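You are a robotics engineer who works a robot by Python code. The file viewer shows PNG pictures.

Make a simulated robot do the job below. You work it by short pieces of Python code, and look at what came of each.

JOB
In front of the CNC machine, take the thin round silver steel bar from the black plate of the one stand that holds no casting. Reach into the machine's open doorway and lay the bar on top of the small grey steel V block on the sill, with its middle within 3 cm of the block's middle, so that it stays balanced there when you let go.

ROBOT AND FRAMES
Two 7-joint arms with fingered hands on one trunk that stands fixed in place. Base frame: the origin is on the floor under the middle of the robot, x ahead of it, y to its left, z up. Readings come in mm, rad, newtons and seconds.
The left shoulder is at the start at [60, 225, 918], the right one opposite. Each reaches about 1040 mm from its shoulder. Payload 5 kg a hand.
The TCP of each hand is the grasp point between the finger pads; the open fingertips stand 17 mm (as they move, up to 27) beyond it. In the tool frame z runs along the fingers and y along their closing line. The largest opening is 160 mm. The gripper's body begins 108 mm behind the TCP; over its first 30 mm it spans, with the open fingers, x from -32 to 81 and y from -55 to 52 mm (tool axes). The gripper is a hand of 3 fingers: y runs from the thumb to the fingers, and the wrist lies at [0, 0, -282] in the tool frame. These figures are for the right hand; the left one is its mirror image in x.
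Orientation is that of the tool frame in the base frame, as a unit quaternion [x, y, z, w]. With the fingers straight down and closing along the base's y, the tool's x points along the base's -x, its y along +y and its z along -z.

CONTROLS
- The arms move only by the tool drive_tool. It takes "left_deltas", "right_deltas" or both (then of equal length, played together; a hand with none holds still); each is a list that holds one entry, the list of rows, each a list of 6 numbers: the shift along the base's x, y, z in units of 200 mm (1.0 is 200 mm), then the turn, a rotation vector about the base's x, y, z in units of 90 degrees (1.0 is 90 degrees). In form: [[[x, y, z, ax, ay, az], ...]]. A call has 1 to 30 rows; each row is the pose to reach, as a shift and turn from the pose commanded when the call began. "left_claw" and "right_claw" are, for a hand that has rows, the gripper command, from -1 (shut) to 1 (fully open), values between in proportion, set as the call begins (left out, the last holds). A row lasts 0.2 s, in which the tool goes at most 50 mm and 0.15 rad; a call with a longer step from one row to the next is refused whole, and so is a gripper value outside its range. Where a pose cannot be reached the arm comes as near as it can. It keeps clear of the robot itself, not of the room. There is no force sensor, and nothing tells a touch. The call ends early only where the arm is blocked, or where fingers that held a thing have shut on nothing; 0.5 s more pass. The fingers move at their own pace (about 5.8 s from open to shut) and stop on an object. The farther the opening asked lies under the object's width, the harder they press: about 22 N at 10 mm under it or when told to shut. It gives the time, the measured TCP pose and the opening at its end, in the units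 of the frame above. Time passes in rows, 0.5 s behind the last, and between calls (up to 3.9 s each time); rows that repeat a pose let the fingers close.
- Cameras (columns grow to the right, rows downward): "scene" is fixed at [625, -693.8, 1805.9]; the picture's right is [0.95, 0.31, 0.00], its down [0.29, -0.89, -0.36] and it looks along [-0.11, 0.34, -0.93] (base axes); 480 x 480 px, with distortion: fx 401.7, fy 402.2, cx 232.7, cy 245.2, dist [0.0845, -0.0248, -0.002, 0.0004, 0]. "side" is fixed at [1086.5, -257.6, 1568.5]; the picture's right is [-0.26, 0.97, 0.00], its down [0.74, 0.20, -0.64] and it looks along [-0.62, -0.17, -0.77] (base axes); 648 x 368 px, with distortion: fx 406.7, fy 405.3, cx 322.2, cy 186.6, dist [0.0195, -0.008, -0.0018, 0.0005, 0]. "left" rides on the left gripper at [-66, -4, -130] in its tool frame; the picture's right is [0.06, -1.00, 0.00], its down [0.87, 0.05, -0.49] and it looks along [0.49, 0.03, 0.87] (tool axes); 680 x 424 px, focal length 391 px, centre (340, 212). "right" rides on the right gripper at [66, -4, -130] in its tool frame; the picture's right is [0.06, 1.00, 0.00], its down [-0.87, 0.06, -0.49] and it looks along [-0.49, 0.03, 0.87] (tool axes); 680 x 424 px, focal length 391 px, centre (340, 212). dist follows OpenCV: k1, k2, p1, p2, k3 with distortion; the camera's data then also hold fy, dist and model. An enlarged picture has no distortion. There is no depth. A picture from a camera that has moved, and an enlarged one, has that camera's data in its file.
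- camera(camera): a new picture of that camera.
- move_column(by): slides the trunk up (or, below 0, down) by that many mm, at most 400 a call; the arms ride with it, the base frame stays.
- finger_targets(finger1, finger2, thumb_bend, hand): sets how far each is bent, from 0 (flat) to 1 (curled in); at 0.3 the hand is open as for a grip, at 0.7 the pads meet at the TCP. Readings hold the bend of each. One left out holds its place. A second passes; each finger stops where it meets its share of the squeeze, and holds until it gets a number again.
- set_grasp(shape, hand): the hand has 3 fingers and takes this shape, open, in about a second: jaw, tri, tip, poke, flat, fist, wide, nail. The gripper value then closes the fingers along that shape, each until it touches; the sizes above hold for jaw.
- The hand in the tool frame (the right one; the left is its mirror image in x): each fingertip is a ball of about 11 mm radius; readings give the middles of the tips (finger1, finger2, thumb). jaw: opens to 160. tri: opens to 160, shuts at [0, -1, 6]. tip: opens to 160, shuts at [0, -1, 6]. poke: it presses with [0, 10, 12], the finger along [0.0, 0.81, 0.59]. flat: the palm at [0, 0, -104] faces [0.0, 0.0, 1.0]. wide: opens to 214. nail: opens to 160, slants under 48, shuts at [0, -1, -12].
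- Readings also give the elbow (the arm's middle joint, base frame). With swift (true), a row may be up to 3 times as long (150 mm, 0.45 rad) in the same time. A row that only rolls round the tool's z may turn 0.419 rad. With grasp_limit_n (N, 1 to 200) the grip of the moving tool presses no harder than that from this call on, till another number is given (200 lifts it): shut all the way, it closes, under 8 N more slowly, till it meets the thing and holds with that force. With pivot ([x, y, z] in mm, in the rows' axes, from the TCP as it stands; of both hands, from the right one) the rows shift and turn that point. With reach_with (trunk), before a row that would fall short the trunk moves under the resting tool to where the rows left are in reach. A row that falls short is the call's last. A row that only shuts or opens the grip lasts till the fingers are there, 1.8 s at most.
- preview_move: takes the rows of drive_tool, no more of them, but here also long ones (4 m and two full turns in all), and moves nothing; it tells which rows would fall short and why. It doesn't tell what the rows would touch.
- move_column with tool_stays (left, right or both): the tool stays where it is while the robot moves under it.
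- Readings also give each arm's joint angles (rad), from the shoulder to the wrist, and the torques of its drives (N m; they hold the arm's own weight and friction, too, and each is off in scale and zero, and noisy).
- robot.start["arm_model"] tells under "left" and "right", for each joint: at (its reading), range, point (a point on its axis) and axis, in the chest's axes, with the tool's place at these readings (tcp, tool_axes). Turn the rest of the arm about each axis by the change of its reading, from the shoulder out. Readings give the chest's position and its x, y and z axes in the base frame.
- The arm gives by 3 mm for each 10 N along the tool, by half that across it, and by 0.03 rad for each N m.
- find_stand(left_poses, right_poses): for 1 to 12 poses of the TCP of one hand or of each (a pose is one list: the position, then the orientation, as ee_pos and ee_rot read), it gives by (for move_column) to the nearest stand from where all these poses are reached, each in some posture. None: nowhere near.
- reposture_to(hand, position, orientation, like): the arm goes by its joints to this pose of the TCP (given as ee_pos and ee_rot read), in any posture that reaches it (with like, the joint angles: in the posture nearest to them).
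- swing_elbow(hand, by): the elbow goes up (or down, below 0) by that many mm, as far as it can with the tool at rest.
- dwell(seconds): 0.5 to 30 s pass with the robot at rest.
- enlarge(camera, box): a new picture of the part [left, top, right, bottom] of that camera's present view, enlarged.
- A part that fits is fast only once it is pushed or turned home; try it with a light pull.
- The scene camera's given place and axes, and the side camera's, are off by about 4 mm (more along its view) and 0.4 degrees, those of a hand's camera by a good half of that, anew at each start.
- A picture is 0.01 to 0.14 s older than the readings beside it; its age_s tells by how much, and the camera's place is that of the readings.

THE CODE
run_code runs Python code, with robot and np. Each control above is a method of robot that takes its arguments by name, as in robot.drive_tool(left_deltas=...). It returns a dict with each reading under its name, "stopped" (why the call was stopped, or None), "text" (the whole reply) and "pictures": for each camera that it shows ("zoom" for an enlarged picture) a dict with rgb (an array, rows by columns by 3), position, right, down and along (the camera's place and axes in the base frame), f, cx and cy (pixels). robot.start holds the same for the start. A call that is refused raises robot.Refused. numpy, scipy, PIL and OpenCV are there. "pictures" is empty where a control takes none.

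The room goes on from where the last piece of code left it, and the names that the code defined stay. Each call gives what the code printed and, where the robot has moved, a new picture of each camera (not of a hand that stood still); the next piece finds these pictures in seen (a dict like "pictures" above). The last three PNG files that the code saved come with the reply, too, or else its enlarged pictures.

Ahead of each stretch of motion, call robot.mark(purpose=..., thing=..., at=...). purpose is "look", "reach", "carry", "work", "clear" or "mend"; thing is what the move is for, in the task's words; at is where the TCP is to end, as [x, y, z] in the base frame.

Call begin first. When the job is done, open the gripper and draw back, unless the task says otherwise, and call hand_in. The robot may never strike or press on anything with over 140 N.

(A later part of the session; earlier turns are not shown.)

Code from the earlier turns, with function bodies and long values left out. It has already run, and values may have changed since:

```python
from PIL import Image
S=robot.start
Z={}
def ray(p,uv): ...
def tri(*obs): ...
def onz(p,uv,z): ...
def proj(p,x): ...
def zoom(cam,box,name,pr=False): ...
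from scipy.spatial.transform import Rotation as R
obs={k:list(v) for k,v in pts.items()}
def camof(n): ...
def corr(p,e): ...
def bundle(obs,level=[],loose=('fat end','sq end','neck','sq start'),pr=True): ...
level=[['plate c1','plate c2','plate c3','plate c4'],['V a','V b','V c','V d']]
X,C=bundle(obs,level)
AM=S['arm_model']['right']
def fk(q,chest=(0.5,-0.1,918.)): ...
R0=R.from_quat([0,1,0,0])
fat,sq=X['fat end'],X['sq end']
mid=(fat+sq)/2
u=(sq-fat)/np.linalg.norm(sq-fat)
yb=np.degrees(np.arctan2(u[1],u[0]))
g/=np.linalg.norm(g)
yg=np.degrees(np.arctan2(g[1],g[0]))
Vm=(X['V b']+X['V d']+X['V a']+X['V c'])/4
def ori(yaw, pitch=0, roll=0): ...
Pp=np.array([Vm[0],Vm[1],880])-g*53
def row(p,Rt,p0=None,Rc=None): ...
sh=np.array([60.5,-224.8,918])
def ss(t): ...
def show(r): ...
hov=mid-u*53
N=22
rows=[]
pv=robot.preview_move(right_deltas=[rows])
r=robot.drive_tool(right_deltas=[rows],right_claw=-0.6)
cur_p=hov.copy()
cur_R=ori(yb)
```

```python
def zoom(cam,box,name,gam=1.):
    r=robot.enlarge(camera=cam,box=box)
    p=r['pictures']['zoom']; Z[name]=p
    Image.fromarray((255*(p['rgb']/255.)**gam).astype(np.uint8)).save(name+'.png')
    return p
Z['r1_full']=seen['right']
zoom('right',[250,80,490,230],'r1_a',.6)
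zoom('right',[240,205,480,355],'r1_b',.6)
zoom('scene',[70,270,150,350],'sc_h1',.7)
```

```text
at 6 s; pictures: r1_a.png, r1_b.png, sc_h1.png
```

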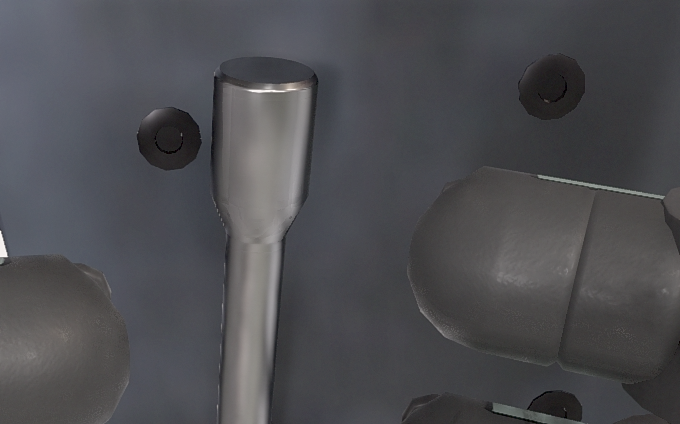

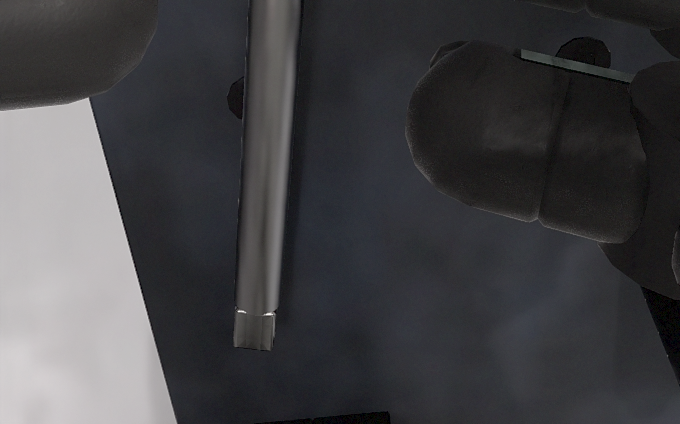

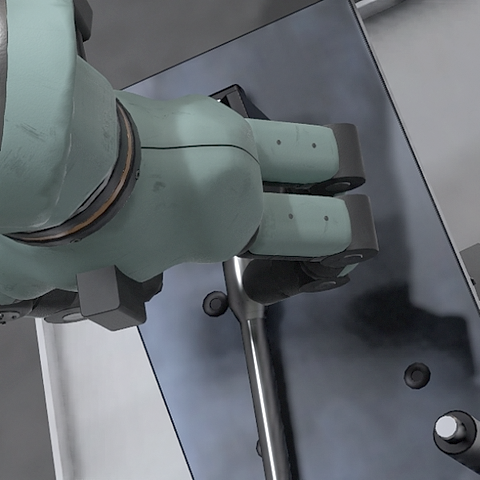

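```python
zoom('side',[235,85,335,150],'sd_h1',.7)
obs['screw1'].append(('r1_a',(552,87)))
obs['screw3']=[('r1_a',(169,139)),('sc_bar2',(184.5,113))]
obs['fat end'].append(('r1_a',(266,71)))
obs['sq start'].append(('r1_b',(257,301)))
X,C=bundle(obs,level,pr=False)
for k in ['screw1','screw2','screw3','fat end','sq start','sq end','plate c1','V a','V d','V g1']: print(k,X[k],[np.round(proj(C(n),X[k])-uv,1).tolist() for n,uv in obs[k]])
tp=np.array(r['right_ee_pos']);tR=R.from_quat(r['right_ee_rot'])
def intool(x): return tR.inv().apply(x-tp)
zp=X['plate c1'][2]
for nm,n,a,b,z in [('fat0','r1_a',(214,75),(319,80),9),('fat1','r1_a',(212,190),(309,195),8.7),('neck','r1_a',(226,230),(286,233),8.3),('shaft','r1_a',(217,420),(270,422),7.5),('sqs','r1_b',(234,305),(279,307),5.5),('sqe','r1_b',(233,347),(273,350),9)]:
    A=intool(onz(C(n),a,zp+z));B=intool(onz(C(n),b,zp+z));print(nm,(A+B)/2,np.linalg.norm(A-B))
print(intool(X['fat end']),intool(X['sq end']),intool(X['screw3']))
for t in r['right_fingertips']:
    w=tp+tR.apply(t);print(proj(C('r1_a'),w),proj(C('r1_b'),w),proj(C('r1_full'),w),proj(C('sd_h1'),w), 11*Z['r1_a']['f']/((w-Z['r1_a']['position'])@Z['r1_a']['along']))
print(fk(r['right_joint angles'])[0])
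```

```text
screw1 [ 286.14 -567.72  709.01] [[-0.0, 0.7], [0.2, -0.2], [0.1, -0.1]]
screw2 [ 335.76 -617.04  709.48] [[0.1, 0.2], [0.1, -0.1]]
screw3 [ 236.9  -616.93  709.56] [[-0.2, 0.1], [0.4, -0.2]]
fat end [ 242.21 -594.62  717.85] [[-0.3, 0.3], [-1.1, -0.2], [0.4, -0.5]]
sq start [ 318.05 -708.19  714.54] [[0.9, -0.0], [0.5, 0.1], [-0.6, 0.3]]
sq end [ 324.8  -719.07  713.79] [[0.1, 0.3], [0.2, -0.1]]
plate c1 [ 230.99 -461.89  708.66] [[-0.7, -0.8], [-0.7, 1.1]]
V a [ 841.2  -559.88  900.79] [[-0.2, -0.2], [-0.3, 0.2]]
V d [ 923.45 -528.67  900.8 ] [[-0.5, -0.6], [-0.7, 0.4]]
V g1 [ 864.61 -530.58  872.07] [[-0.0, -0.0], [-0.0, 0.0]]
fat0 [17.36  0.34 59.03] 17.932085264395898
fat1 [-3.4   0.73 59.35] 17.49002705268223
neck [-11.12   0.42  59.75] 11.041707242947219
shaft [-52.7    0.61  60.58] 10.761149157158025
sqs [-119.81    1.04   62.64] 10.555389426322499
sqe [-129.97    0.85   59.15] 9.479385709682132
[18.59  0.22 58.84] [-130.78    0.56   63.02] [  2.9  -16.52  67.09]
[486.51 268.51] [514.81 -84.79] [421.83 175.  ] [319.95 243.66] 94.15241461695786
[444.74 485.51] [473.04 132.21] [407.05 251.77] [260.04 256.3 ] 84.42065613542802
[ 27.34 362.67] [55.64  9.37] [259.39 208.31] [262.02 183.15] 90.17061006357162
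[ 251.71 -609.54  775.72]
at 6 s; pictures: sd_h1.png
```

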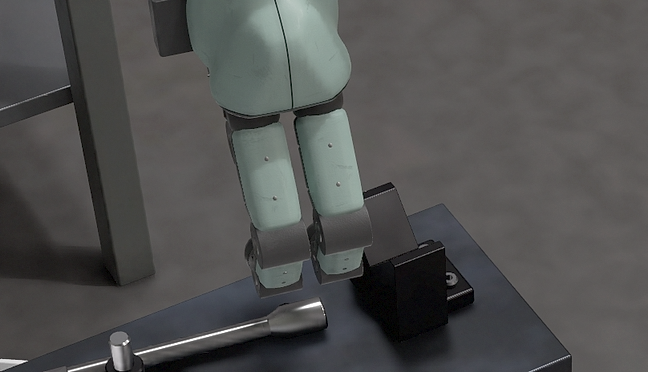

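```python
zoom('right',[360,125,530,231],'r1_c',.45)
zoom('right',[160,150,330,256],'r1_d',.45)
zoom('side',[255,115,315,149],'sd_h2',.6)
def onx(n,uv,x):
    o,d=ray(C(n),uv);o=intool(o);d=tR.inv().apply(d);return o+d*(x-o[0])/d[0]
for x in [26,28,30]: print('f1 joint',onx('r1_full',(522,156),x),'f2 joint',onx('r1_full',(496,242),x-30),'thumb',onx('r1_full',(177,178),x-15))
for x in [23,24,25,26]: print('nail',onx('r1_a',(441,192),x),onx('r1_b',(432,60),x-30),onx('r1_a',(107,280),x-15))
```

```text
f1 joint [ 26.    53.51 -17.92] f2 joint [ -4.   52.7 -20.1] thumb [ 11.   -52.69 -16.78]
f1 joint [ 28.    50.62 -23.55] f2 joint [ -2.    51.07 -23.24] thumb [ 13.   -50.92 -20.91]
f1 joint [ 30.    47.72 -29.18] f2 joint [  0.    49.44 -26.39] thumb [ 15.   -49.14 -25.03]
nail [23.   19.71 -8.89] [-7.   19.37 -8.75] [  8.   -18.97  -6.1 ]
nail [ 24.    19.15 -11.72] [ -6.    19.05 -10.41] [  9.   -18.71  -8.24]
nail [ 25.    18.6  -14.54] [ -5.    18.73 -12.08] [ 10.   -18.46 -10.38]
nail [ 26.    18.04 -17.37] [ -4.    18.41 -13.74] [ 11.   -18.2  -12.52]
at 6 s; pictures: r1_c.png, r1_d.png, sd_h2.png
```

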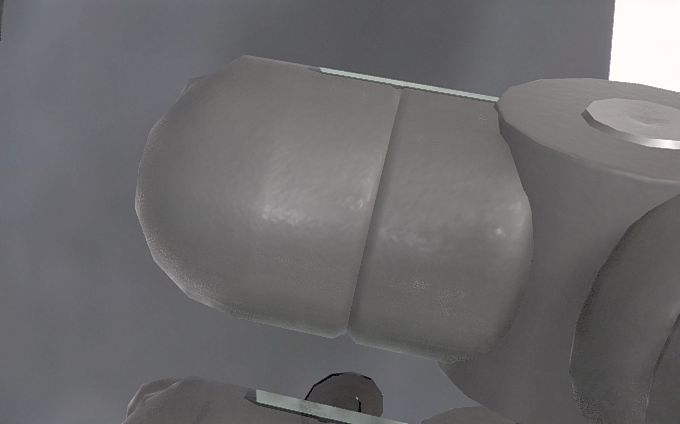

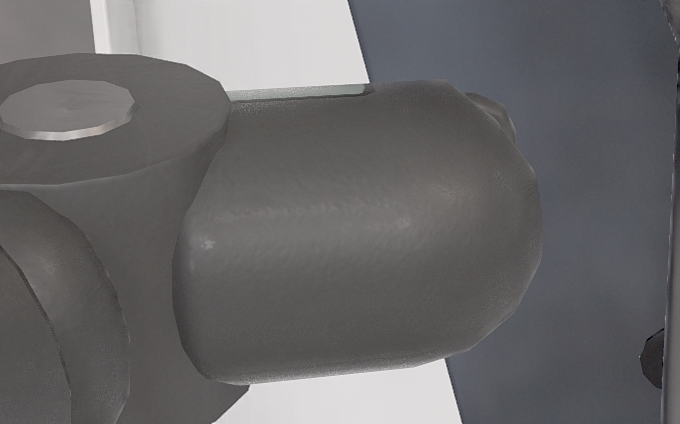

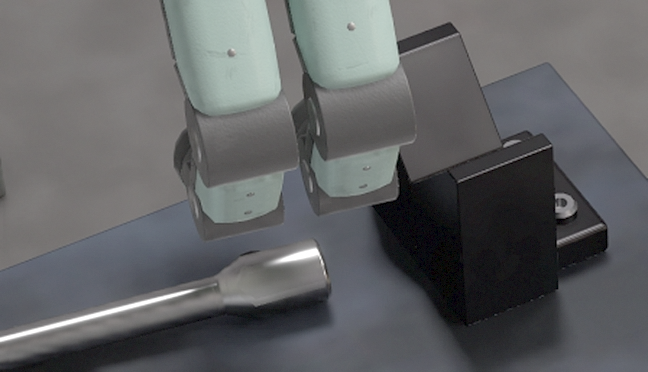

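```python
uh=np.array([u[0],u[1],0]);uh/=np.linalg.norm(uh)
gp=cur_p+uh*1.5+np.array([0,0,-65.3])
N=8
rows=[row(cur_p+(gp-cur_p)*f,cur_R) for f in [.08,.26,.48,.68,.83,.93,.98,1.]]
robot.mark(purpose='reach',thing='thin round silver steel bar',at=[float(v) for v in gp])
r=robot.drive_tool(right_deltas=[rows]);show(r)
cur_p=gp.copy();print(cur_p,fk(r['right_joint angles'],r['chest position'])[0])
```

```text
stopped None
time_s 7.4
right_ee_pos [253.5, -612.3, 711.2]
right_ee_rot [0.474, 0.881, 0.001, 0.001]
right_opening 30.8
right_shape nail
right_bend [0.67, 0.67, 0.52]
right_fingertips [[15.1, 25.8, -11.8], [-15.6, 25.5, -12.0], [-0.8, -27.9, -12.3]]
right_joint angles [0.632, 0.14, -0.459, 2.124, -0.358, 0.682, -1.702]
right_joint torques [-1.75, -17.17, 1.76, -7.03, -0.05, -0.25, -0.07]
right_elbow [121.4, -421.1, 1263.5]
chest position [0.6, -0.2, 918.0]
[ 253.49 -611.61  709.7 ] [ 252.66 -611.89  710.02]
at 7 s; pictures: scene, right, side
```

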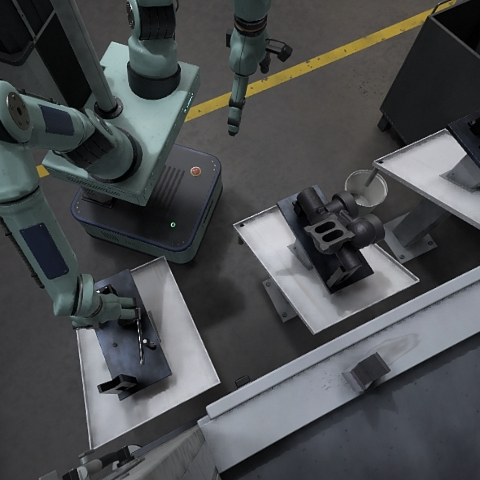

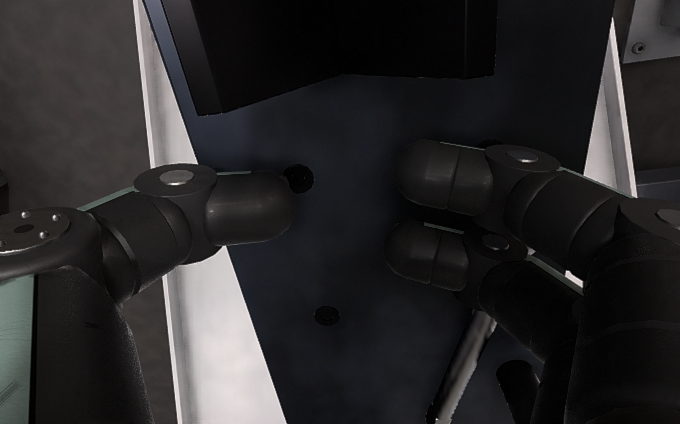

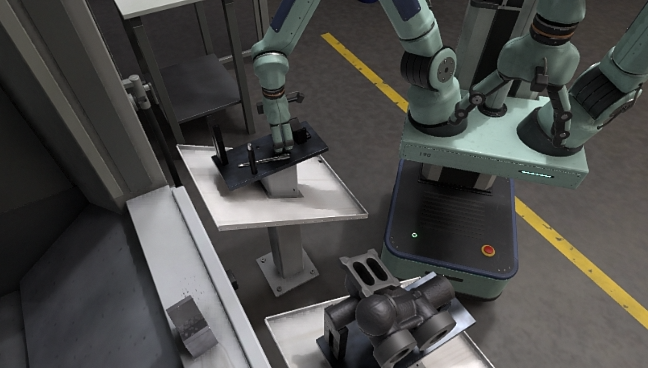

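```python
Z['r2_full']=seen['right']
zoom('scene',[100,295,180,375],'sc_b3',.7)
zoom('side',[225,135,305,181],'sd_b3',.7)
zoom('right',[340,212,680,424],'r2_a',.6)
print(robot.camera(camera='side')['text'])
```

```text
taken
at 7 s; pictures: sc_b3.png, sd_b3.png, r2_a.png
```

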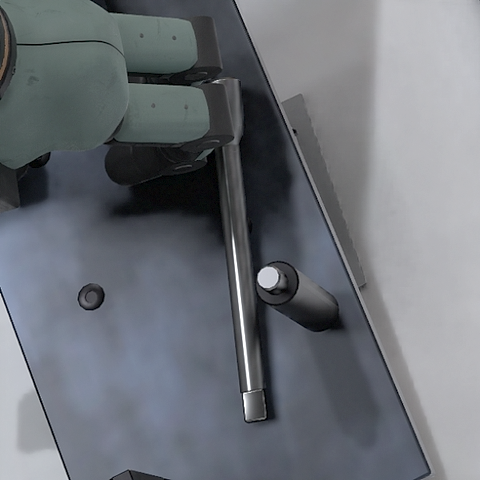

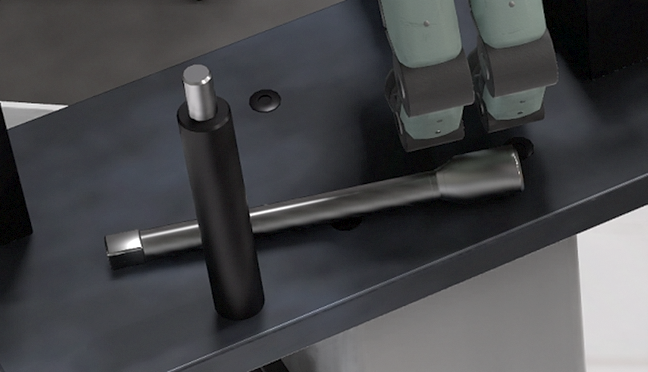

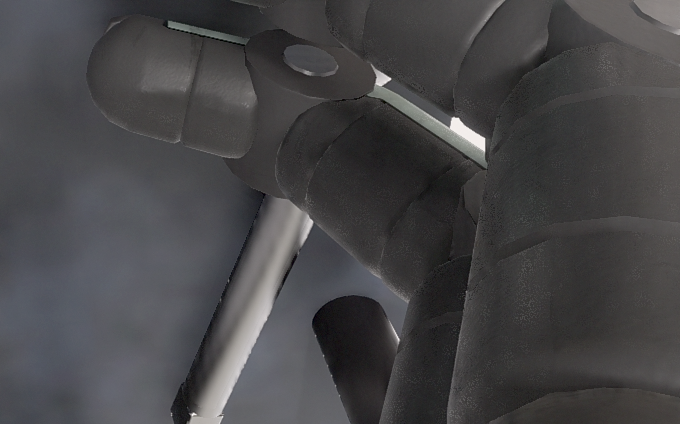

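```python
f2,e1=tri((C('sc_b3'),(219,83)),(C('sd_b3'),(518,168)))
s2,e2=tri((C('sc_b3'),(258,419)),(C('sd_b3'),(107,252)))
n2,e3=tri((C('sc_b3'),(227,146)),(C('sd_b3'),(438,184)))
q2,e4=tri((C('sc_b3'),(253,389)),(C('sd_b3'),(141,244)),(C('r2_a'),(203,402)))
print(f2,e1,s2,e2,n2,e3,q2,e4)
u2=(q2-n2)/np.linalg.norm(q2-n2);print(np.degrees(np.arctan2(u2[1],u2[0])),np.linalg.norm(s2-f2),(f2+s2)/2)
d=(s2-f2);print(np.degrees(np.arctan2(d[1],d[0])))
tp=np.array(r['right_ee_pos']);tR=R.from_quat(r['right_ee_rot'])
print(intool(f2),intool(s2),intool(X['pin top']))
a=Z['sd_b3']['rgb'].astype(float);b=robot.enlarge(camera='side',box=[225,135,305,181])['pictures']['zoom']['rgb'].astype(float)
print(np.abs(a-b).mean(),np.abs(a-b).max())
a=seen['right']['rgb'].astype(float);rr=robot.camera(camera='right');b=rr['pictures']['right']['rgb'].astype(float)
print(np.abs(a-b)[300:,420:510].mean(),np.abs(a-b)[300:,420:510].max(),rr.keys())
```

```text
[ 303.56 -561.71  717.22] [0.1, 0.1] [ 378.37 -690.77  715.42] [0.3, 0.3] [ 318.72 -586.94  717.58] [0.2, 0.2] [ 370.82 -680.89  714.73] [1.1, 0.5, 1.0]
-60.99007459651439 149.19038487193077 [ 340.97 -626.24  716.32]
-59.89917189022162
[14.63 69.66 -5.84] [-134.3    60.98   -3.95] [ -95.04   93.54 -108.25]
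0.8575904907296783 6.0
1.6985364396654719 11.0 dict_keys(['stopped', 'text', 'taken', 'pictures'])
at 7 s; pictures: 086_zoom.png
```

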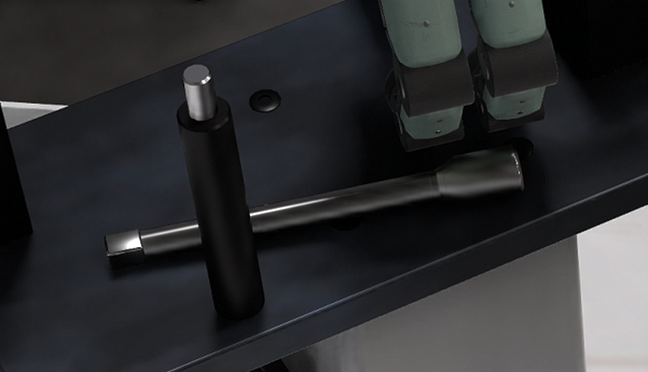

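```python
zoom('right',[220,130,390,236],'r2_b',.45)
zoom('right',[240,260,410,366],'r2_c',.45)
```

```text
at 7 s; pictures: r2_b.png, r2_c.png
```

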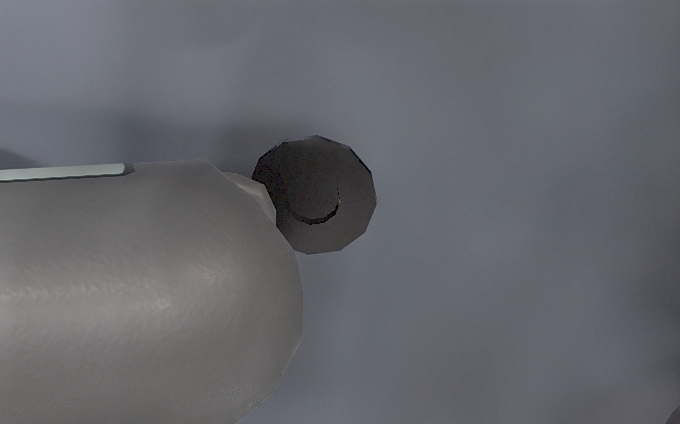

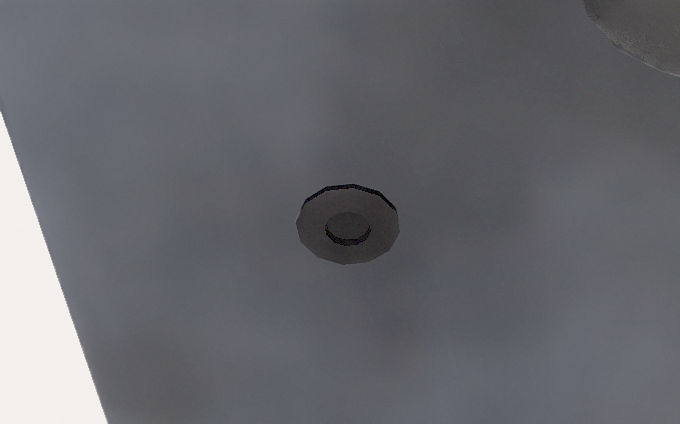

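```python
obs['screw3'].append(('r2_b',(314,196)))
obs['screw4']=[('r2_c',(348,227)),('sc_b3',(91,296)),('sd_b3',(265,99.5))]
obs['fat2']=[('sc_b3',(219,83)),('sd_b3',(518,168))]
obs['sq2']=[('sc_b3',(258,419)),('sd_b3',(107,252))]
obs['neck2']=[('sc_b3',(227,146)),('sd_b3',(438,184))]
loose=('fat end','sq end','neck','sq start','fat2','sq2','neck2')
X,C=bundle(obs,level+[['screw1','screw2','screw3','screw4']],loose,pr=False)
for k in ['screw1','screw2','screw3','screw4','fat end','fat2','neck2','sq2','plate c1','V a','V d','V g1']: print(k,X[k],intool(X[k]),[np.round(proj(C(n),X[k])-uv,1).tolist() for n,uv in obs[k]])
for a,b in [((265,196),(312,222)),((190,380),(232,396))]:
    A=intool(onz(C('r2_a'),a,715.5));B=intool(onz(C('r2_a'),b,715.5));print((A+B)/2)
```

```text
screw1 [ 285.95 -568.04  708.86] [19.06 51.46  2.47] [[0.2, 0.5], [0.1, -0.4], [0.1, -0.1]]
screw2 [ 335.42 -617.45  708.96] [-49.43  65.52   2.46] [[0.0, 0.1], [0.1, 0.0]]
screw3 [ 236.66 -617.47  709.06] [  4.97 -16.9    2.09] [[-0.4, 0.2], [0.6, 0.1], [0.1, -0.1]]
screw4 [ 285.84 -666.92  708.91] [-63.4   -3.12   2.33] [[0.0, 0.1], [-0.4, 0.1], [0.2, 0.2]]
fat end [ 241.96 -595.    717.55] [20.79 -0.08 -6.37] [[-0.1, 0.2], [-1.2, -0.3], [0.3, -0.5]]
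fat2 [ 303.21 -562.07  716.77] [14.52 69.18 -5.39] [[-0.1, -0.2], [-0.1, 0.1]]
neck2 [ 318.42 -587.34  717.12] [-14.95  67.94  -5.72] [[0.1, 0.4], [0.3, -0.1]]
sq2 [ 378.17 -691.23  714.98] [-134.56   60.55   -3.51] [[0.2, 0.6], [0.5, -0.2]]
plate c1 [ 230.58 -462.21  708.2 ] [137.87  63.57   3.06] [[-0.7, -0.8], [-0.7, 1.1]]
V a [ 841.25 -560.07  900.66] [-280.43  519.77 -187.83] [[-0.2, -0.2], [-0.3, 0.2]]
V d [ 923.52 -528.81  900.68] [-299.68  605.64 -187.6 ] [[-0.5, -0.6], [-0.7, 0.4]]
V g1 [ 864.66 -530.75  871.92] [-268.84  555.38 -159.  ] [[-0.0, -0.0], [-0.0, 0.0]]
[-52.38  64.87  -4.08]
[-114.91   60.32   -4.04]
at 7 s; pictures: none, as the robot has not moved
```

```python
dlt=tR.apply([-5.5,67.3,0]);dlt[2]=0
gp=cur_p+dlt+np.array([0,0,-0.7]);yh=-64.5
zs=[10,26,37,40,39,34,24,13,5,0.5,-0.7];fs=[0,.03,.2,.5,.8,.97,1,1,1,1,1]
rows=[row(cur_p+dlt*f+np.array([0,0,z]),ori(yb+(yh-yb)*f)) for z,f in zip(zs,fs)]
pv=robot.preview_move(right_deltas=[rows]);print(pv['text']);assert 'every row' in pv['text']
robot.mark(purpose='reach',thing='thin round silver steel bar',at=[float(v) for v in gp])
r=robot.drive_tool(right_deltas=[rows]);show(r)
cur_p=gp.copy();cur_R=ori(yh);print(cur_p,fk(r['right_joint angles'],r['chest position'])[0])
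```

```text
every row is in reach
right fingertips at the last pose, as now bent (base frame): [[328.0, -554.0, 721.0], [341.0, -581.0, 721.0], [286.0, -591.0, 722.0]]
stopped None
time_s 10.0
right_ee_pos [312.1, -579.1, 710.3]
right_ee_rot [0.533, 0.846, -0.001, -0.001]
right_opening 30.8
right_shape nail
right_bend [0.67, 0.67, 0.52]
right_fingertips [[15.1, 25.8, -11.8], [-15.6, 25.5, -12.0], [-0.8, -27.9, -12.3]]
right_joint angles [0.518, 0.178, -0.405, 2.114, -0.435, 0.696, -1.342]
right_joint torques [-2.63, -16.96, 2.07, -7.19, -0.01, -0.21, -0.1]
right_elbow [145.5, -419.7, 1262.6]
chest position [0.5, -0.1, 918.0]
[ 312.68 -579.11  709.  ] [ 312.98 -579.05  708.99]
at 10 s; pictures: scene, right, side
```

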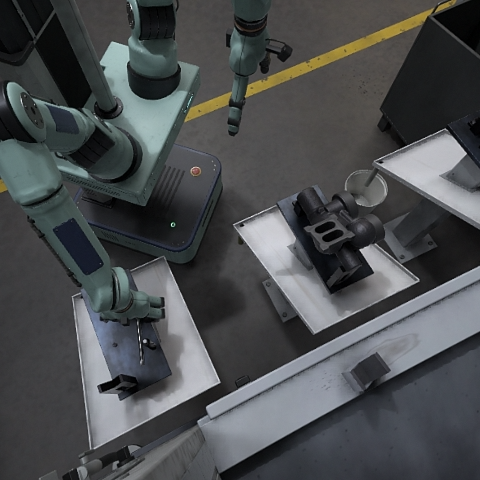

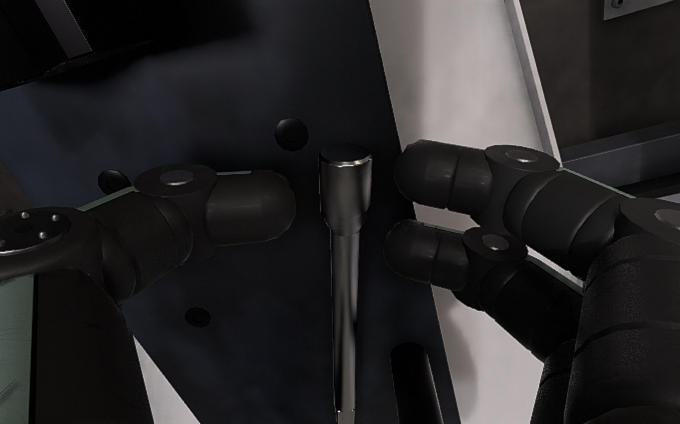

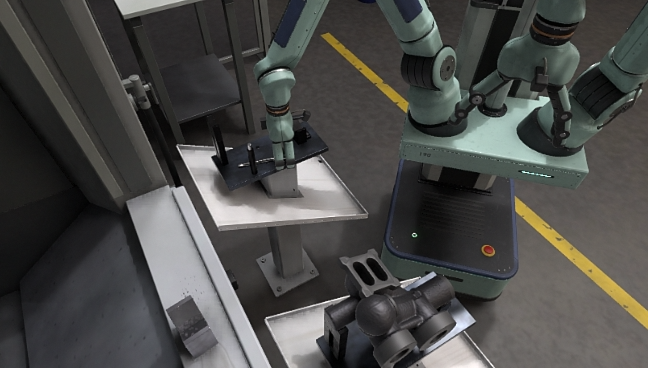

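```python
Z['r3_full']=seen['right'];tp=np.array(r['right_ee_pos']);tR=R.from_quat(r['right_ee_rot'])
e=intool(onz(C('r3_full'),(346,153),717.2));print(e,intool(onz(C('r3_full'),(345,405),714.5)))
assert 17.5<e[0]<23
robot.mark(purpose='reach',thing='thin round silver steel bar',at=[float(v) for v in cur_p])
r=robot.drive_tool(right_deltas=[[[0,0,0,0,0,0]]],right_claw=-1);show(r)
zoom('right',[220,115,460,265],'r3_a',.6);
```

```text
[18.15  0.19 -6.89] [-119.26    9.14   -4.3 ]
stopped None
time_s 11.8
right_ee_pos [312.1, -579.2, 710.4]
right_ee_rot [0.532, 0.846, -0.001, -0.001]
right_opening 8.8
right_shape nail
right_bend [0.73, 0.73, 0.58]
right_fingertips [[14.7, 13.9, -12.7], [-14.6, 12.2, -11.9], [-0.2, -18.1, -12.1]]
right_joint angles [0.518, 0.178, -0.405, 2.115, -0.435, 0.695, -1.34]
right_joint torques [-2.85, -17.37, 2.0, -7.27, -0.12, -0.03, -0.15]
right_elbow [145.5, -419.7, 1262.6]
chest position [0.5, -0.1, 918.0]
at 12 s; pictures: scene, right, side, r3_a.png
```

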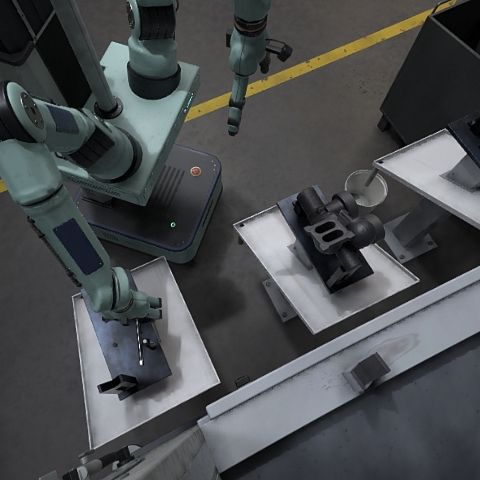

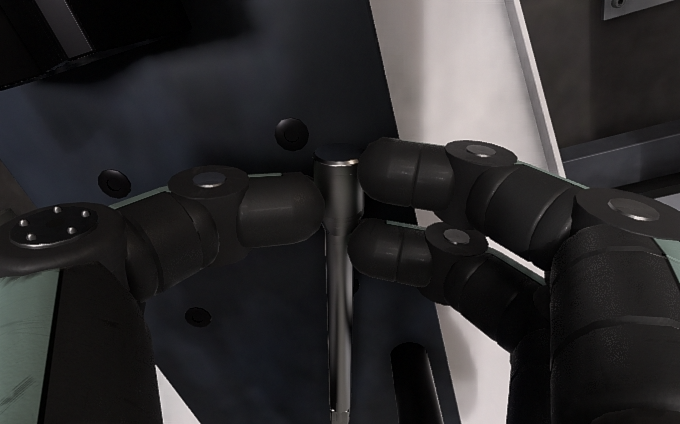

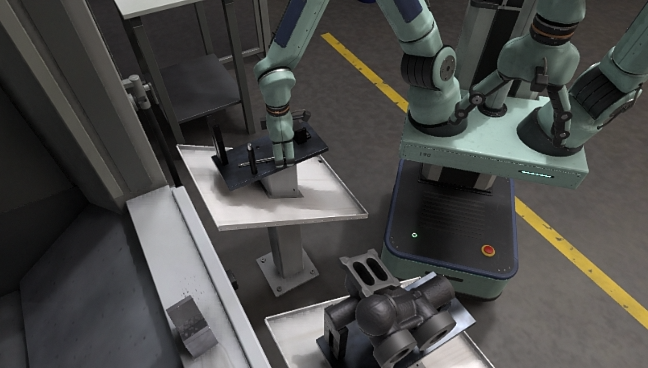

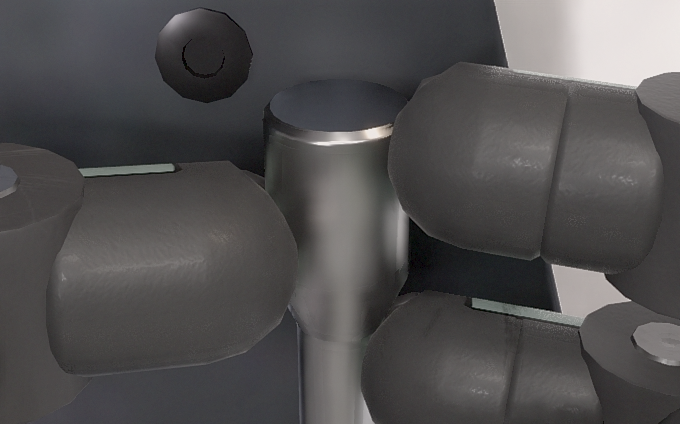

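```python
robot.mark(purpose='carry',thing='thin round silver steel bar',at=[841.,-511.,870.])
rows=[row(cur_p+np.array([0,0,z]),cur_R) for z in [3,9,17,25,33,40]]
r=robot.drive_tool(right_deltas=[rows]);show(r)
cur_p=cur_p+np.array([0,0,40])
zoom('side',[225,125,315,177],'sd_b4',.7);zoom('right',[220,115,460,265],'r4_a',.6);zoom('scene',[100,295,180,375],'sc_b4',.7);
```

```text
stopped None
time_s 13.4
right_ee_pos [311.5, -578.5, 748.0]
right_ee_rot [0.532, 0.846, 0.0, -0.002]
right_opening 7.1
right_shape nail
right_bend [0.73, 0.73, 0.58]
right_fingertips [[14.7, 13.9, -12.7], [-14.6, 12.2, -11.9], [-0.2, -18.1, -12.1]]
right_joint angles [0.489, 0.098, -0.401, 2.086, -0.496, 0.829, -1.354]
right_joint torques [-1.95, -15.87, 2.34, -8.47, -0.04, -0.22, -0.19]
right_elbow [116.8, -402.7, 1273.6]
chest position [0.6, -0.1, 918.0]
at 13 s; pictures: scene, right, side, sd_b4.png, r4_a.png, sc_b4.png
```

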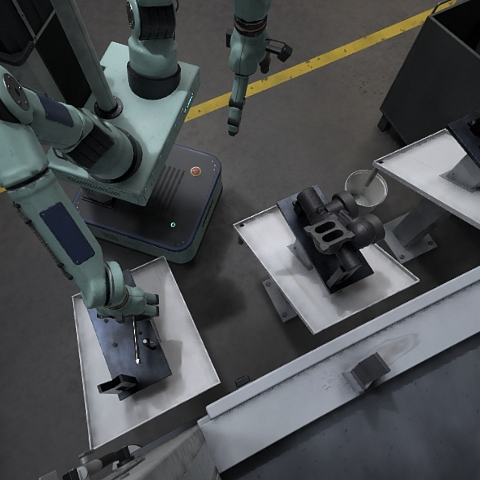

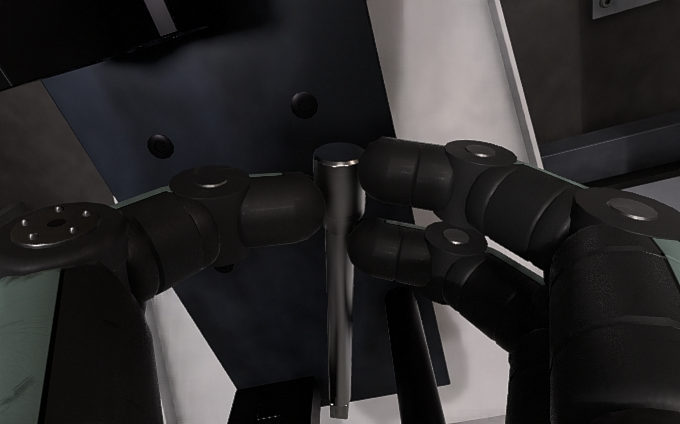

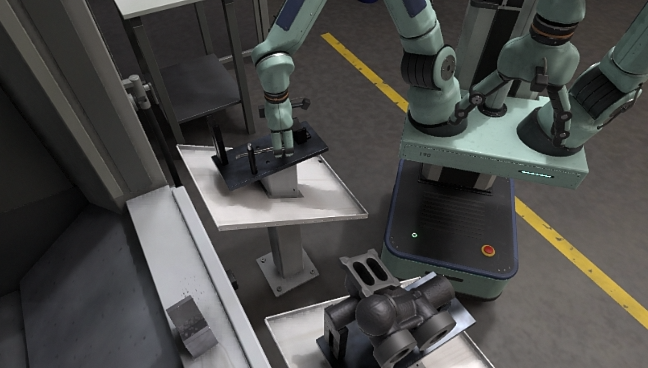

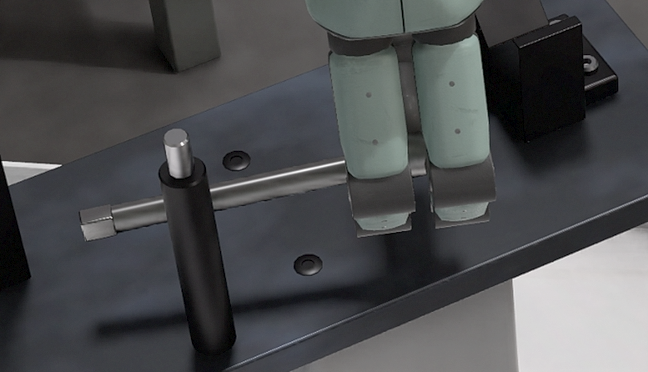

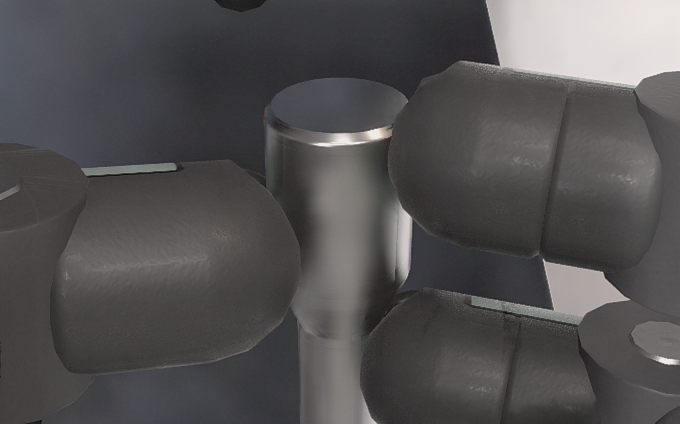

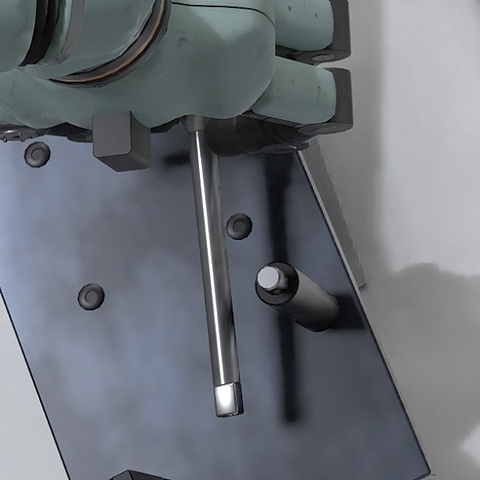

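```python
Z['r4_full']=seen['right'];tp=np.array(r['right_ee_pos']);tR=R.from_quat(r['right_ee_rot'])
zoom('right',[255,318,425,424],'r4_b',.6)
sqe,e=tri((C('sc_b4'),(230.5,414)),(C('sd_b4'),(81,226)));print(sqe,e,intool(sqe))
sqs,e=tri((C('sc_b4'),(226,383)),(C('sd_b4'),(114,219)));print(sqs,e,intool(sqs))
print(proj(C('r4_b'),sqe),proj(C('r4_b'),sqs))
for z in [-8,-7,-6]:
    print(intool(onz(C('r4_a'),(338,104),tp[2]-z)))
print(fk(r['right_joint angles'],r['chest position'])[0],cur_p)
```

```text
[ 374.33 -693.34  749.93] [0.3, 0.3] [-130.72    6.87   -2.39]
[ 367.4  -682.36  749.8 ] [0.2, 0.2] [-117.82    5.38   -2.21]
[347.69 364.7 ] [342.45 301.62]
[16.96 -3.33 -7.94]
[16.58 -3.31 -6.94]
[16.2  -3.29 -5.94]
[ 311.54 -579.72  748.7 ] [ 312.68 -579.11  749.  ]
at 13 s; pictures: r4_b.png
```

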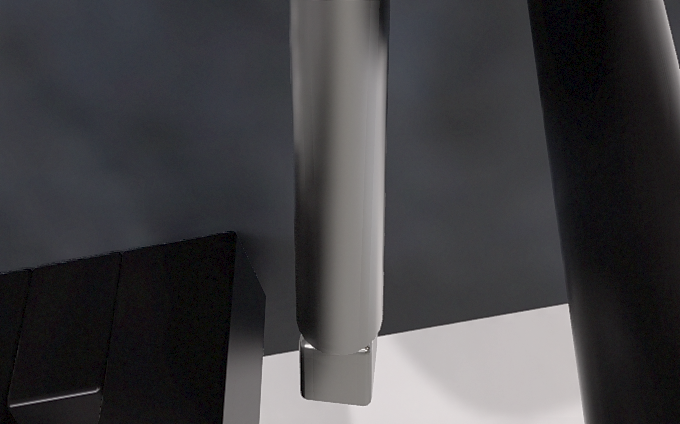

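```python
import cv2
def und(cam,uv):
    p=S['pictures'][cam];K=np.array([[p['f'],0,p['cx']],[0,p['fy'],p['cy']],[0,0,1]])
    n=cv2.undistortPoints(np.array([[uv]],float),K,p['dist'])[0,0]
    q=C('sc_v' if cam=='scene' else 'sd_v');return q,(q['cx']+q['f']*n[0],q['cy']+q['f']*n[1])
print('handle',tri(und('scene',(82,470)),und('side',(136,78))))
print('casting flange',tri((C('sc_mid'),(346,193)),(C('sd_mid'),(302,137))))
print('casting pipe',tri((C('sc_mid'),(440,245)),(C('sd_mid'),(287,255))))
Vm=(X['V b']+X['V d']+X['V a']+X['V c'])/4
g=(X['V b']+X['V d']-X['V a']-X['V c']);g[2]=0;g/=np.linalg.norm(g);yg=np.degrees(np.arctan2(g[1],g[0]));gn=np.array([-g[1],g[0],0])
zg=(X['V g1'][2]+X['V g2'][2])/2
print(Vm,yg,zg)
bf=np.array([17.5,-2.5,-7.5]);bs=np.array([-131,6,-0.8])
def place(pitch,roll,s_edge=28,up=0,bf=None,bs=None):
    d=(bs-bf)/np.linalg.norm(bs-bf)
    ax=np.cross([-1,0,0],d);A=R.from_rotvec(ax/np.linalg.norm(ax)*np.arcsin(np.linalg.norm(ax)))
    Rt=ori(yg,pitch,roll)*A.inv()
    c=bf+d*(74.5-s_edge)
    w=np.array([Vm[0],Vm[1],zg+7.7+up])-g*22.6
    return w-Rt.apply(c),Rt
for pitch in [6,7,8,9,10]:
    for roll in [28,35]:
        p,Rt=place(pitch,roll,bf=bf,bs=bs);w=p+Rt.apply([0,0,-282]);print(pitch,roll,p,w,np.linalg.norm(w-sh-[0,0,180]))
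```

```text
handle (array([ 413.66, -882.9 , 1001.44]), [0.0, 0.0])
casting flange (array([ 718.54, -321.15,  924.32]), [0.3, 0.3])
casting pipe (array([ 801.17, -314.79,  872.07]), [1.8, 1.8])
[ 882.4  -544.44  900.64] -38.422133066765674 871.5340520813446
6 28 [ 845.64 -509.59  871.06] [ 733.38 -588.94 1117.28] 765.3323870424812
6 35 [ 845.97 -509.08  871.64] [ 716.93 -612.59 1100.02] 762.4235175554245
7 28 [ 845.75 -509.68  870.57] [ 730.13 -586.37 1116.08] 761.2233460498466
7 35 [ 846.07 -509.16  871.15] [ 713.92 -610.2  1098.86] 758.614126814502
8 28 [ 845.88 -509.78  870.09] [ 726.9  -583.81 1114.81] 757.1361562808743
8 35 [ 846.19 -509.25  870.67] [ 710.93 -607.83 1097.63] 754.8275774038176
9 28 [ 846.   -509.88  869.61] [ 723.69 -581.26 1113.47] 753.0724286145592
9 35 [ 846.31 -509.35  870.19] [ 707.95 -605.47 1096.33] 751.0653768982569
10 28 [ 846.14 -509.99  869.13] [ 720.49 -578.72 1112.06] 749.0337928019073
10 35 [ 846.43 -509.45  869.71] [ 704.99 -603.12 1094.97] 747.3290476476627
at 13 s; pictures: none, as the robot has not moved
```

```python
from scipy.spatial.transform import Slerp
pf,Rf=place(10,35,bf=bf,bs=bs)
robot.mark(purpose='carry',thing='thin round silver steel bar',at=[float(v) for v in pf])
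r=robot.move_column(by=180);show(r)
cur_p=cur_p+np.array([0,0,r['chest position'][2]-918.0])
ph=pf+np.array([0,0,35])-g*10
N=22;sl=Slerp([0,1],R.concatenate([cur_R,Rf]));rows=[]
for i in range(1,N+1):
    t=i/N;a=ss(t)
    p=cur_p+(ph-cur_p)*np.array([a,a,ss((t-.55)/.45)]);rows.append(row(p,sl(ss(t/.92))))
pv=robot.preview_move(right_deltas=[rows]);print(pv['text'])
assert 'every row' in pv['text'] and r['right_opening']>5
r=robot.drive_tool(right_deltas=[rows]);show(r)
cur_p=ph.copy();cur_R=Rf;print(cur_p,cur_R.as_quat().tolist(),fk(r['right_joint angles'],r['chest position'])[0])
```

```text
stopped None
time_s 16.2
right_ee_pos [311.5, -580.0, 928.1]
right_ee_rot [0.533, 0.846, 0.0, -0.002]
right_opening 7.1
right_shape nail
right_bend [0.73, 0.73, 0.58]
right_fingertips [[14.7, 13.9, -12.7], [-14.6, 12.2, -11.9], [-0.2, -18.1, -12.1]]
right_joint angles [0.513, 0.098, -0.375, 2.087, -0.501, 0.827, -1.351]
right_joint torques [-3.08, -16.48, 2.81, -8.41, -0.18, -0.14, -0.17]
right_elbow [115.8, -407.0, 1454.8]
chest position [-0.7, 0.4, 1097.1]
every row is in reach
right fingertips at the last pose, as now bent (base frame): [[827.0, -488.0, 920.0], [848.0, -509.0, 925.0], [822.0, -520.0, 905.0]]
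stopped None
time_s 21.2
right_ee_pos [835.5, -503.5, 903.4]
right_ee_rot [0.321, 0.892, 0.255, 0.19]
right_opening 7.0
right_shape nail
right_bend [0.73, 0.73, 0.58]
right_fingertips [[14.7, 13.9, -12.7], [-14.6, 12.2, -11.9], [-0.2, -18.1, -12.1]]
right_joint angles [0.518, 1.031, 0.082, 0.696, -0.063, 1.147, -1.876]
right_joint torques [-9.8, -34.64, 4.65, -10.38, 0.99, -0.29, -0.2]
right_elbow [375.8, -450.0, 1198.8]
chest position [-0.6, 0.4, 1097.1]
[ 838.6  -503.24  904.71] [0.31931146913584535, 0.892995637836163, 0.2539356726138636, 0.19004118147927182] [ 835.37 -502.81  904.01]
at 21 s; pictures: scene, right, left, side
```

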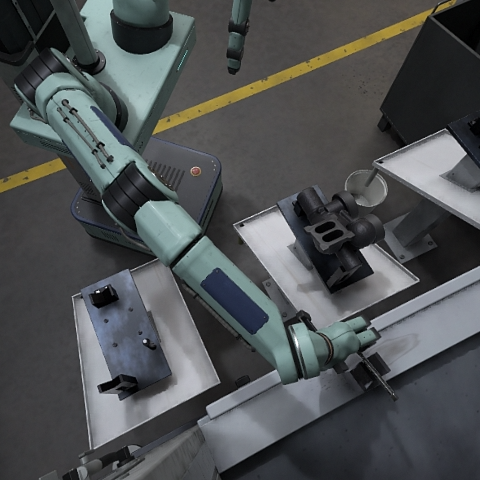

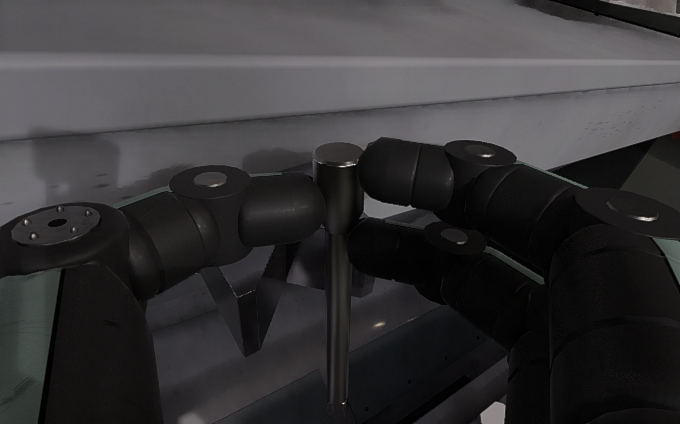

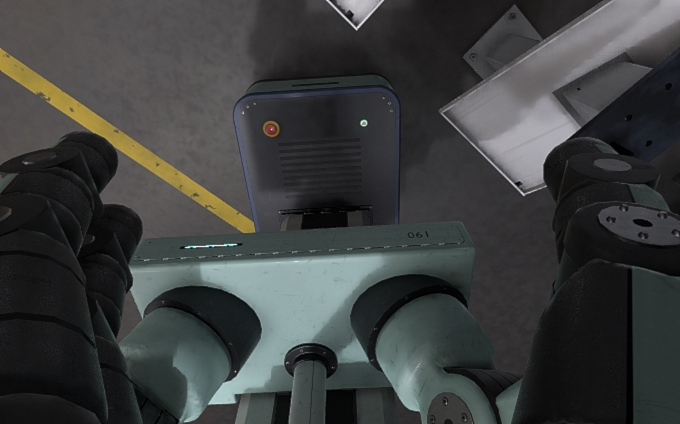

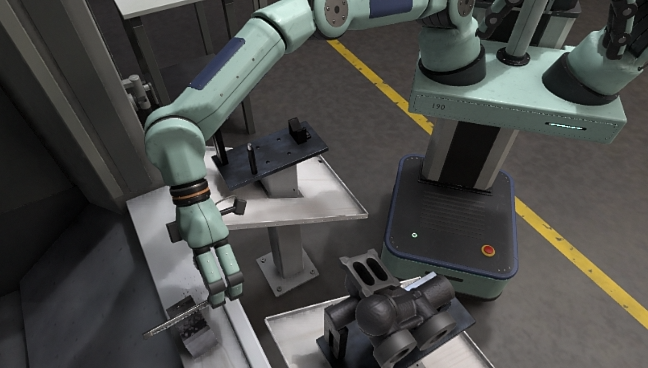

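```python
Z['r5_full']=seen['right'];tp=np.array(r['right_ee_pos']);tR=R.from_quat(r['right_ee_rot'])
zoom('scene',[330,330,410,410],'sc_v5',.7);zoom('side',[130,280,260,360],'sd_v5',.7);zoom('right',[160,212,500,424],'r5_a',.5)
for n in ['sc_v5','sd_v5','r5_a']:
    print(n,'bar',proj(C(n),tp+tR.apply(bf)),proj(C(n),tp+tR.apply(bs)),{k:proj(C(n),X[k]).round().tolist() for k in ['V a','V b','V a2','V b2','V c','V d','V d2','V g1','V g2']})
```

```text
sc_v5 bar [99.24 52.58] [390.5  416.95] {'V a': [119.0, 250.0], 'V b': [200.0, 364.0], 'V a2': [135.0, 239.0], 'V b2': [217.0, 352.0], 'V c': [283.0, 131.0], 'V d': [366.0, 241.0], 'V d2': [348.0, 254.0], 'V g1': [178.0, 198.0], 'V g2': [256.0, 306.0]}
sd_v5 bar [482.1   47.51] [ 83.09 254.58] {'V a': [302.0, 68.0], 'V b': [188.0, 137.0], 'V a2': [310.0, 83.0], 'V b2': [196.0, 154.0], 'V c': [394.0, 226.0], 'V d': [277.0, 304.0], 'V d2': [268.0, 286.0], 'V g1': [363.0, 176.0], 'V g2': [253.0, 248.0]}
r5_a bar [ 349.92 -118.65] [349.92 398.94] {'V a': [159.0, 168.0], 'V b': [171.0, 289.0], 'V a2': [192.0, 153.0], 'V b2': [202.0, 274.0], 'V c': [454.0, 40.0], 'V d': [425.0, 158.0], 'V d2': [402.0, 168.0], 'V g1': [257.0, 21.0], 'V g2': [254.0, 139.0]}
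at 21 s; pictures: sc_v5.png, sd_v5.png, r5_a.png
```

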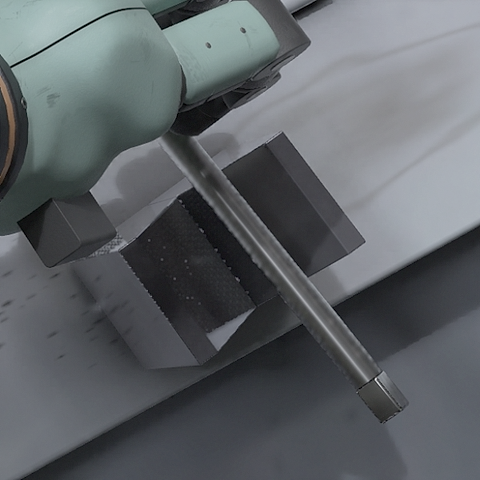

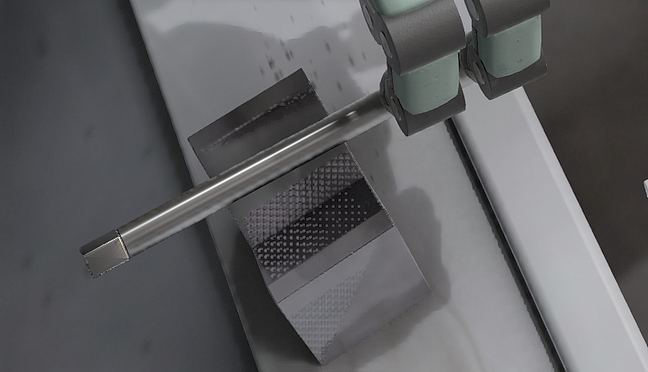

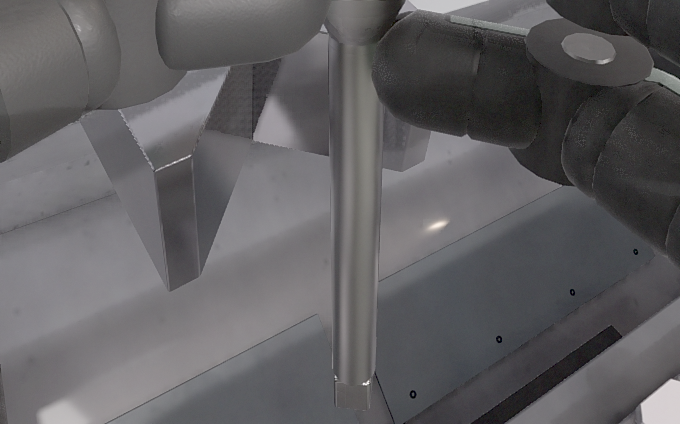

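```python
for k,uv in {'V a':(155,170),'V b':(168,291),'V a2':(191,156),'V b2':(200,276),'V d':(424,160),'V d2':(402,171),'V g2':(252,140)}.items(): obs[k].append(('r5_a',uv))
obs['sq5']=[('sc_v5',(393,410)),('sd_v5',(86,262)),('r5_a',(353,395))]
obs['sqs5']=[('sc_v5',(369,381)),('sd_v5',(123,243)),('r5_a',(354,368))]
obs['neck5']=[('sc_v5',(178,140)),('r5_a',(358,22))]
loose=loose+('sq5','sqs5','neck5')
X,C=bundle(obs,level+[['screw1','screw2','screw3','screw4'],['V g1','V g2']],loose,pr=False)
Vm=(X['V b']+X['V d']+X['V a']+X['V c'])/4
g=(X['V b']+X['V d']-X['V a']-X['V c']);g[2]=0;g/=np.linalg.norm(g);yg=np.degrees(np.arctan2(g[1],g[0]));gn=np.array([-g[1],g[0],0]);zg=(X['V g1'][2]+X['V g2'][2])/2
def inV(x): d=x-np.array([Vm[0],Vm[1],zg]);return np.array([d@g,d@gn,d[2]])
print(Vm,yg,zg)
for k in ['V a','V b','V a2','V b2','V c2','V d2','V c','V d','V g1','V g2','sq5','sqs5','neck5']: print(k,inV(X[k]),intool(X[k]),[np.round(proj(C(n),X[k])-uv,1).tolist() for n,uv in obs[k]])
for x in [16,17,18]:
    e=onx('r5_full',(338,152),x);print(e,inV(tp+tR.apply(e)),np.linalg.norm(tp+tR.apply(e)-X['sq5']))
print([inV(tp+tR.apply(t)) for t in r['right_fingertips']])
```

```text
[ 881.65 -544.48  900.8 ] -38.43177475832133 871.5434554336794
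V a [-22.48 -37.81  29.3 ] [-41.11 -36.66 -14.28] [[-0.5, 0.0], [-0.5, 0.1], [0.2, -0.2]]
V b [ 22.76 -37.74  29.2 ] [-85.49 -38.47  -5.71] [[-0.3, 0.1], [0.0, 0.1], [0.2, 0.1]]
V a2 [-22.18 -30.41  29.36] [-40.85 -30.61 -10.04] [[0.5, 0.0], [0.0, -0.3], [-0.2, -0.1]]
V b2 [ 22.86 -29.93  29.42] [-85.03 -31.97  -1.39] [[0.5, 0.5], [0.9, -0.2], [-0.2, 0.1]]
V c2 [-22.9   29.97  29.13] [-35.51  18.55  24.64] [[-0.1, -0.1], [-0.1, 0.1]]
V d2 [22.34 29.97 29.22] [-79.94  16.8   33.02] [[0.2, -0.4], [-0.5, -0.2], [-0.1, -0.2]]
V c [-22.76  37.81  29.23] [-35.08  24.99  29.08] [[0.1, 0.1], [0.1, -0.1]]
V d [22.47 37.74 29.29] [-79.49  23.17  37.44] [[-0.7, -0.4], [-0.7, 0.4], [0.2, -0.1]]
V g1 [-22.37  -0.26   0.17] [-33.25 -22.85  30.51] [[-0.4, 0.2], [0.2, 0.5]]
V g2 [22.6  -0.07 -0.17] [-77.32 -24.68  39.28] [[0.1, 0.2], [0.5, -0.1], [0.1, 0.4]]
sq5 [65.61 -0.35 58.22] [-129.8     7.07    0.58] [[0.9, 2.5], [1.2, -1.6], [0.9, -1.0]]
sqs5 [53.97 -0.23 56.2 ] [-118.01    6.47    0.09] [[0.2, 0.3], [-0.6, -0.8], [0.3, -0.7]]
neck5 [-41.75   6.54  29.29] [-18.82   0.28   7.56] [[4.0, -6.5], [-3.9, 1.9]]
[16.   -1.42 -2.26] [-77.69   2.18  30.04] 146.07369889576535
[17.   -1.46 -4.92] [-79.17   0.7   31.96] 147.14961456437229
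[18.   -1.5  -7.58] [-80.65  -0.78  33.88] 148.27216813289084
[array([-78.98,   8.59,  47.43]), array([-50.  ,   5.43,  50.95]), array([-62.97, -18.3 ,  31.1 ])]
at 21 s; pictures: none, as the robot has not moved
```

```python
dl=g*12.5+gn*0.4;dz=-32.8
fs=[.1,.35,.65,.88,1,1,1,1];hs=[.06,.2,.42,.63,.8,.91,.97,1]
rows=[row(cur_p+dl*f+np.array([0,0,dz*h]),cur_R) for f,h in zip(fs,hs)]
pv=robot.preview_move(right_deltas=[rows]);print(pv['text']);assert 'every row' in pv['text']
end=cur_p+dl+np.array([0,0,dz])
robot.mark(purpose='carry',thing='thin round silver steel bar',at=[float(v) for v in end])
r=robot.drive_tool(right_deltas=[rows]);show(r)
cur_p=end;tp=np.array(r['right_ee_pos']);tR=R.from_quat(r['right_ee_rot']);Z['r6_full']=seen['right']
zoom('scene',[330,330,410,410],'sc_v6',.7);zoom('side',[130,280,260,360],'sd_v6',.7);zoom('right',[160,212,500,424],'r6_a',.5);
```

```text
every row is in reach
right fingertips at the last pose, as now bent (base frame): [[837.0, -496.0, 888.0], [858.0, -516.0, 892.0], [832.0, -527.0, 873.0]]
stopped None
time_s 23.1
right_ee_pos [846.9, -511.1, 871.8]
right_ee_rot [0.321, 0.892, 0.255, 0.19]
right_opening 7.0
right_shape nail
right_bend [0.73, 0.73, 0.58]
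right_fingertips [[14.7, 13.9, -12.7], [-14.6, 12.2, -11.9], [-0.2, -18.1, -12.1]]
right_joint angles [0.525, 1.147, 0.077, 0.536, -0.082, 1.204, -1.901]
right_joint torques [-10.47, -35.14, 3.74, -10.06, 0.94, -0.28, -0.11]
right_elbow [393.0, -446.3, 1157.1]
chest position [-0.4, 0.3, 1097.1]
at 23 s; pictures: scene, right, side, sc_v6.png, sd_v6.png, r6_a.png
```

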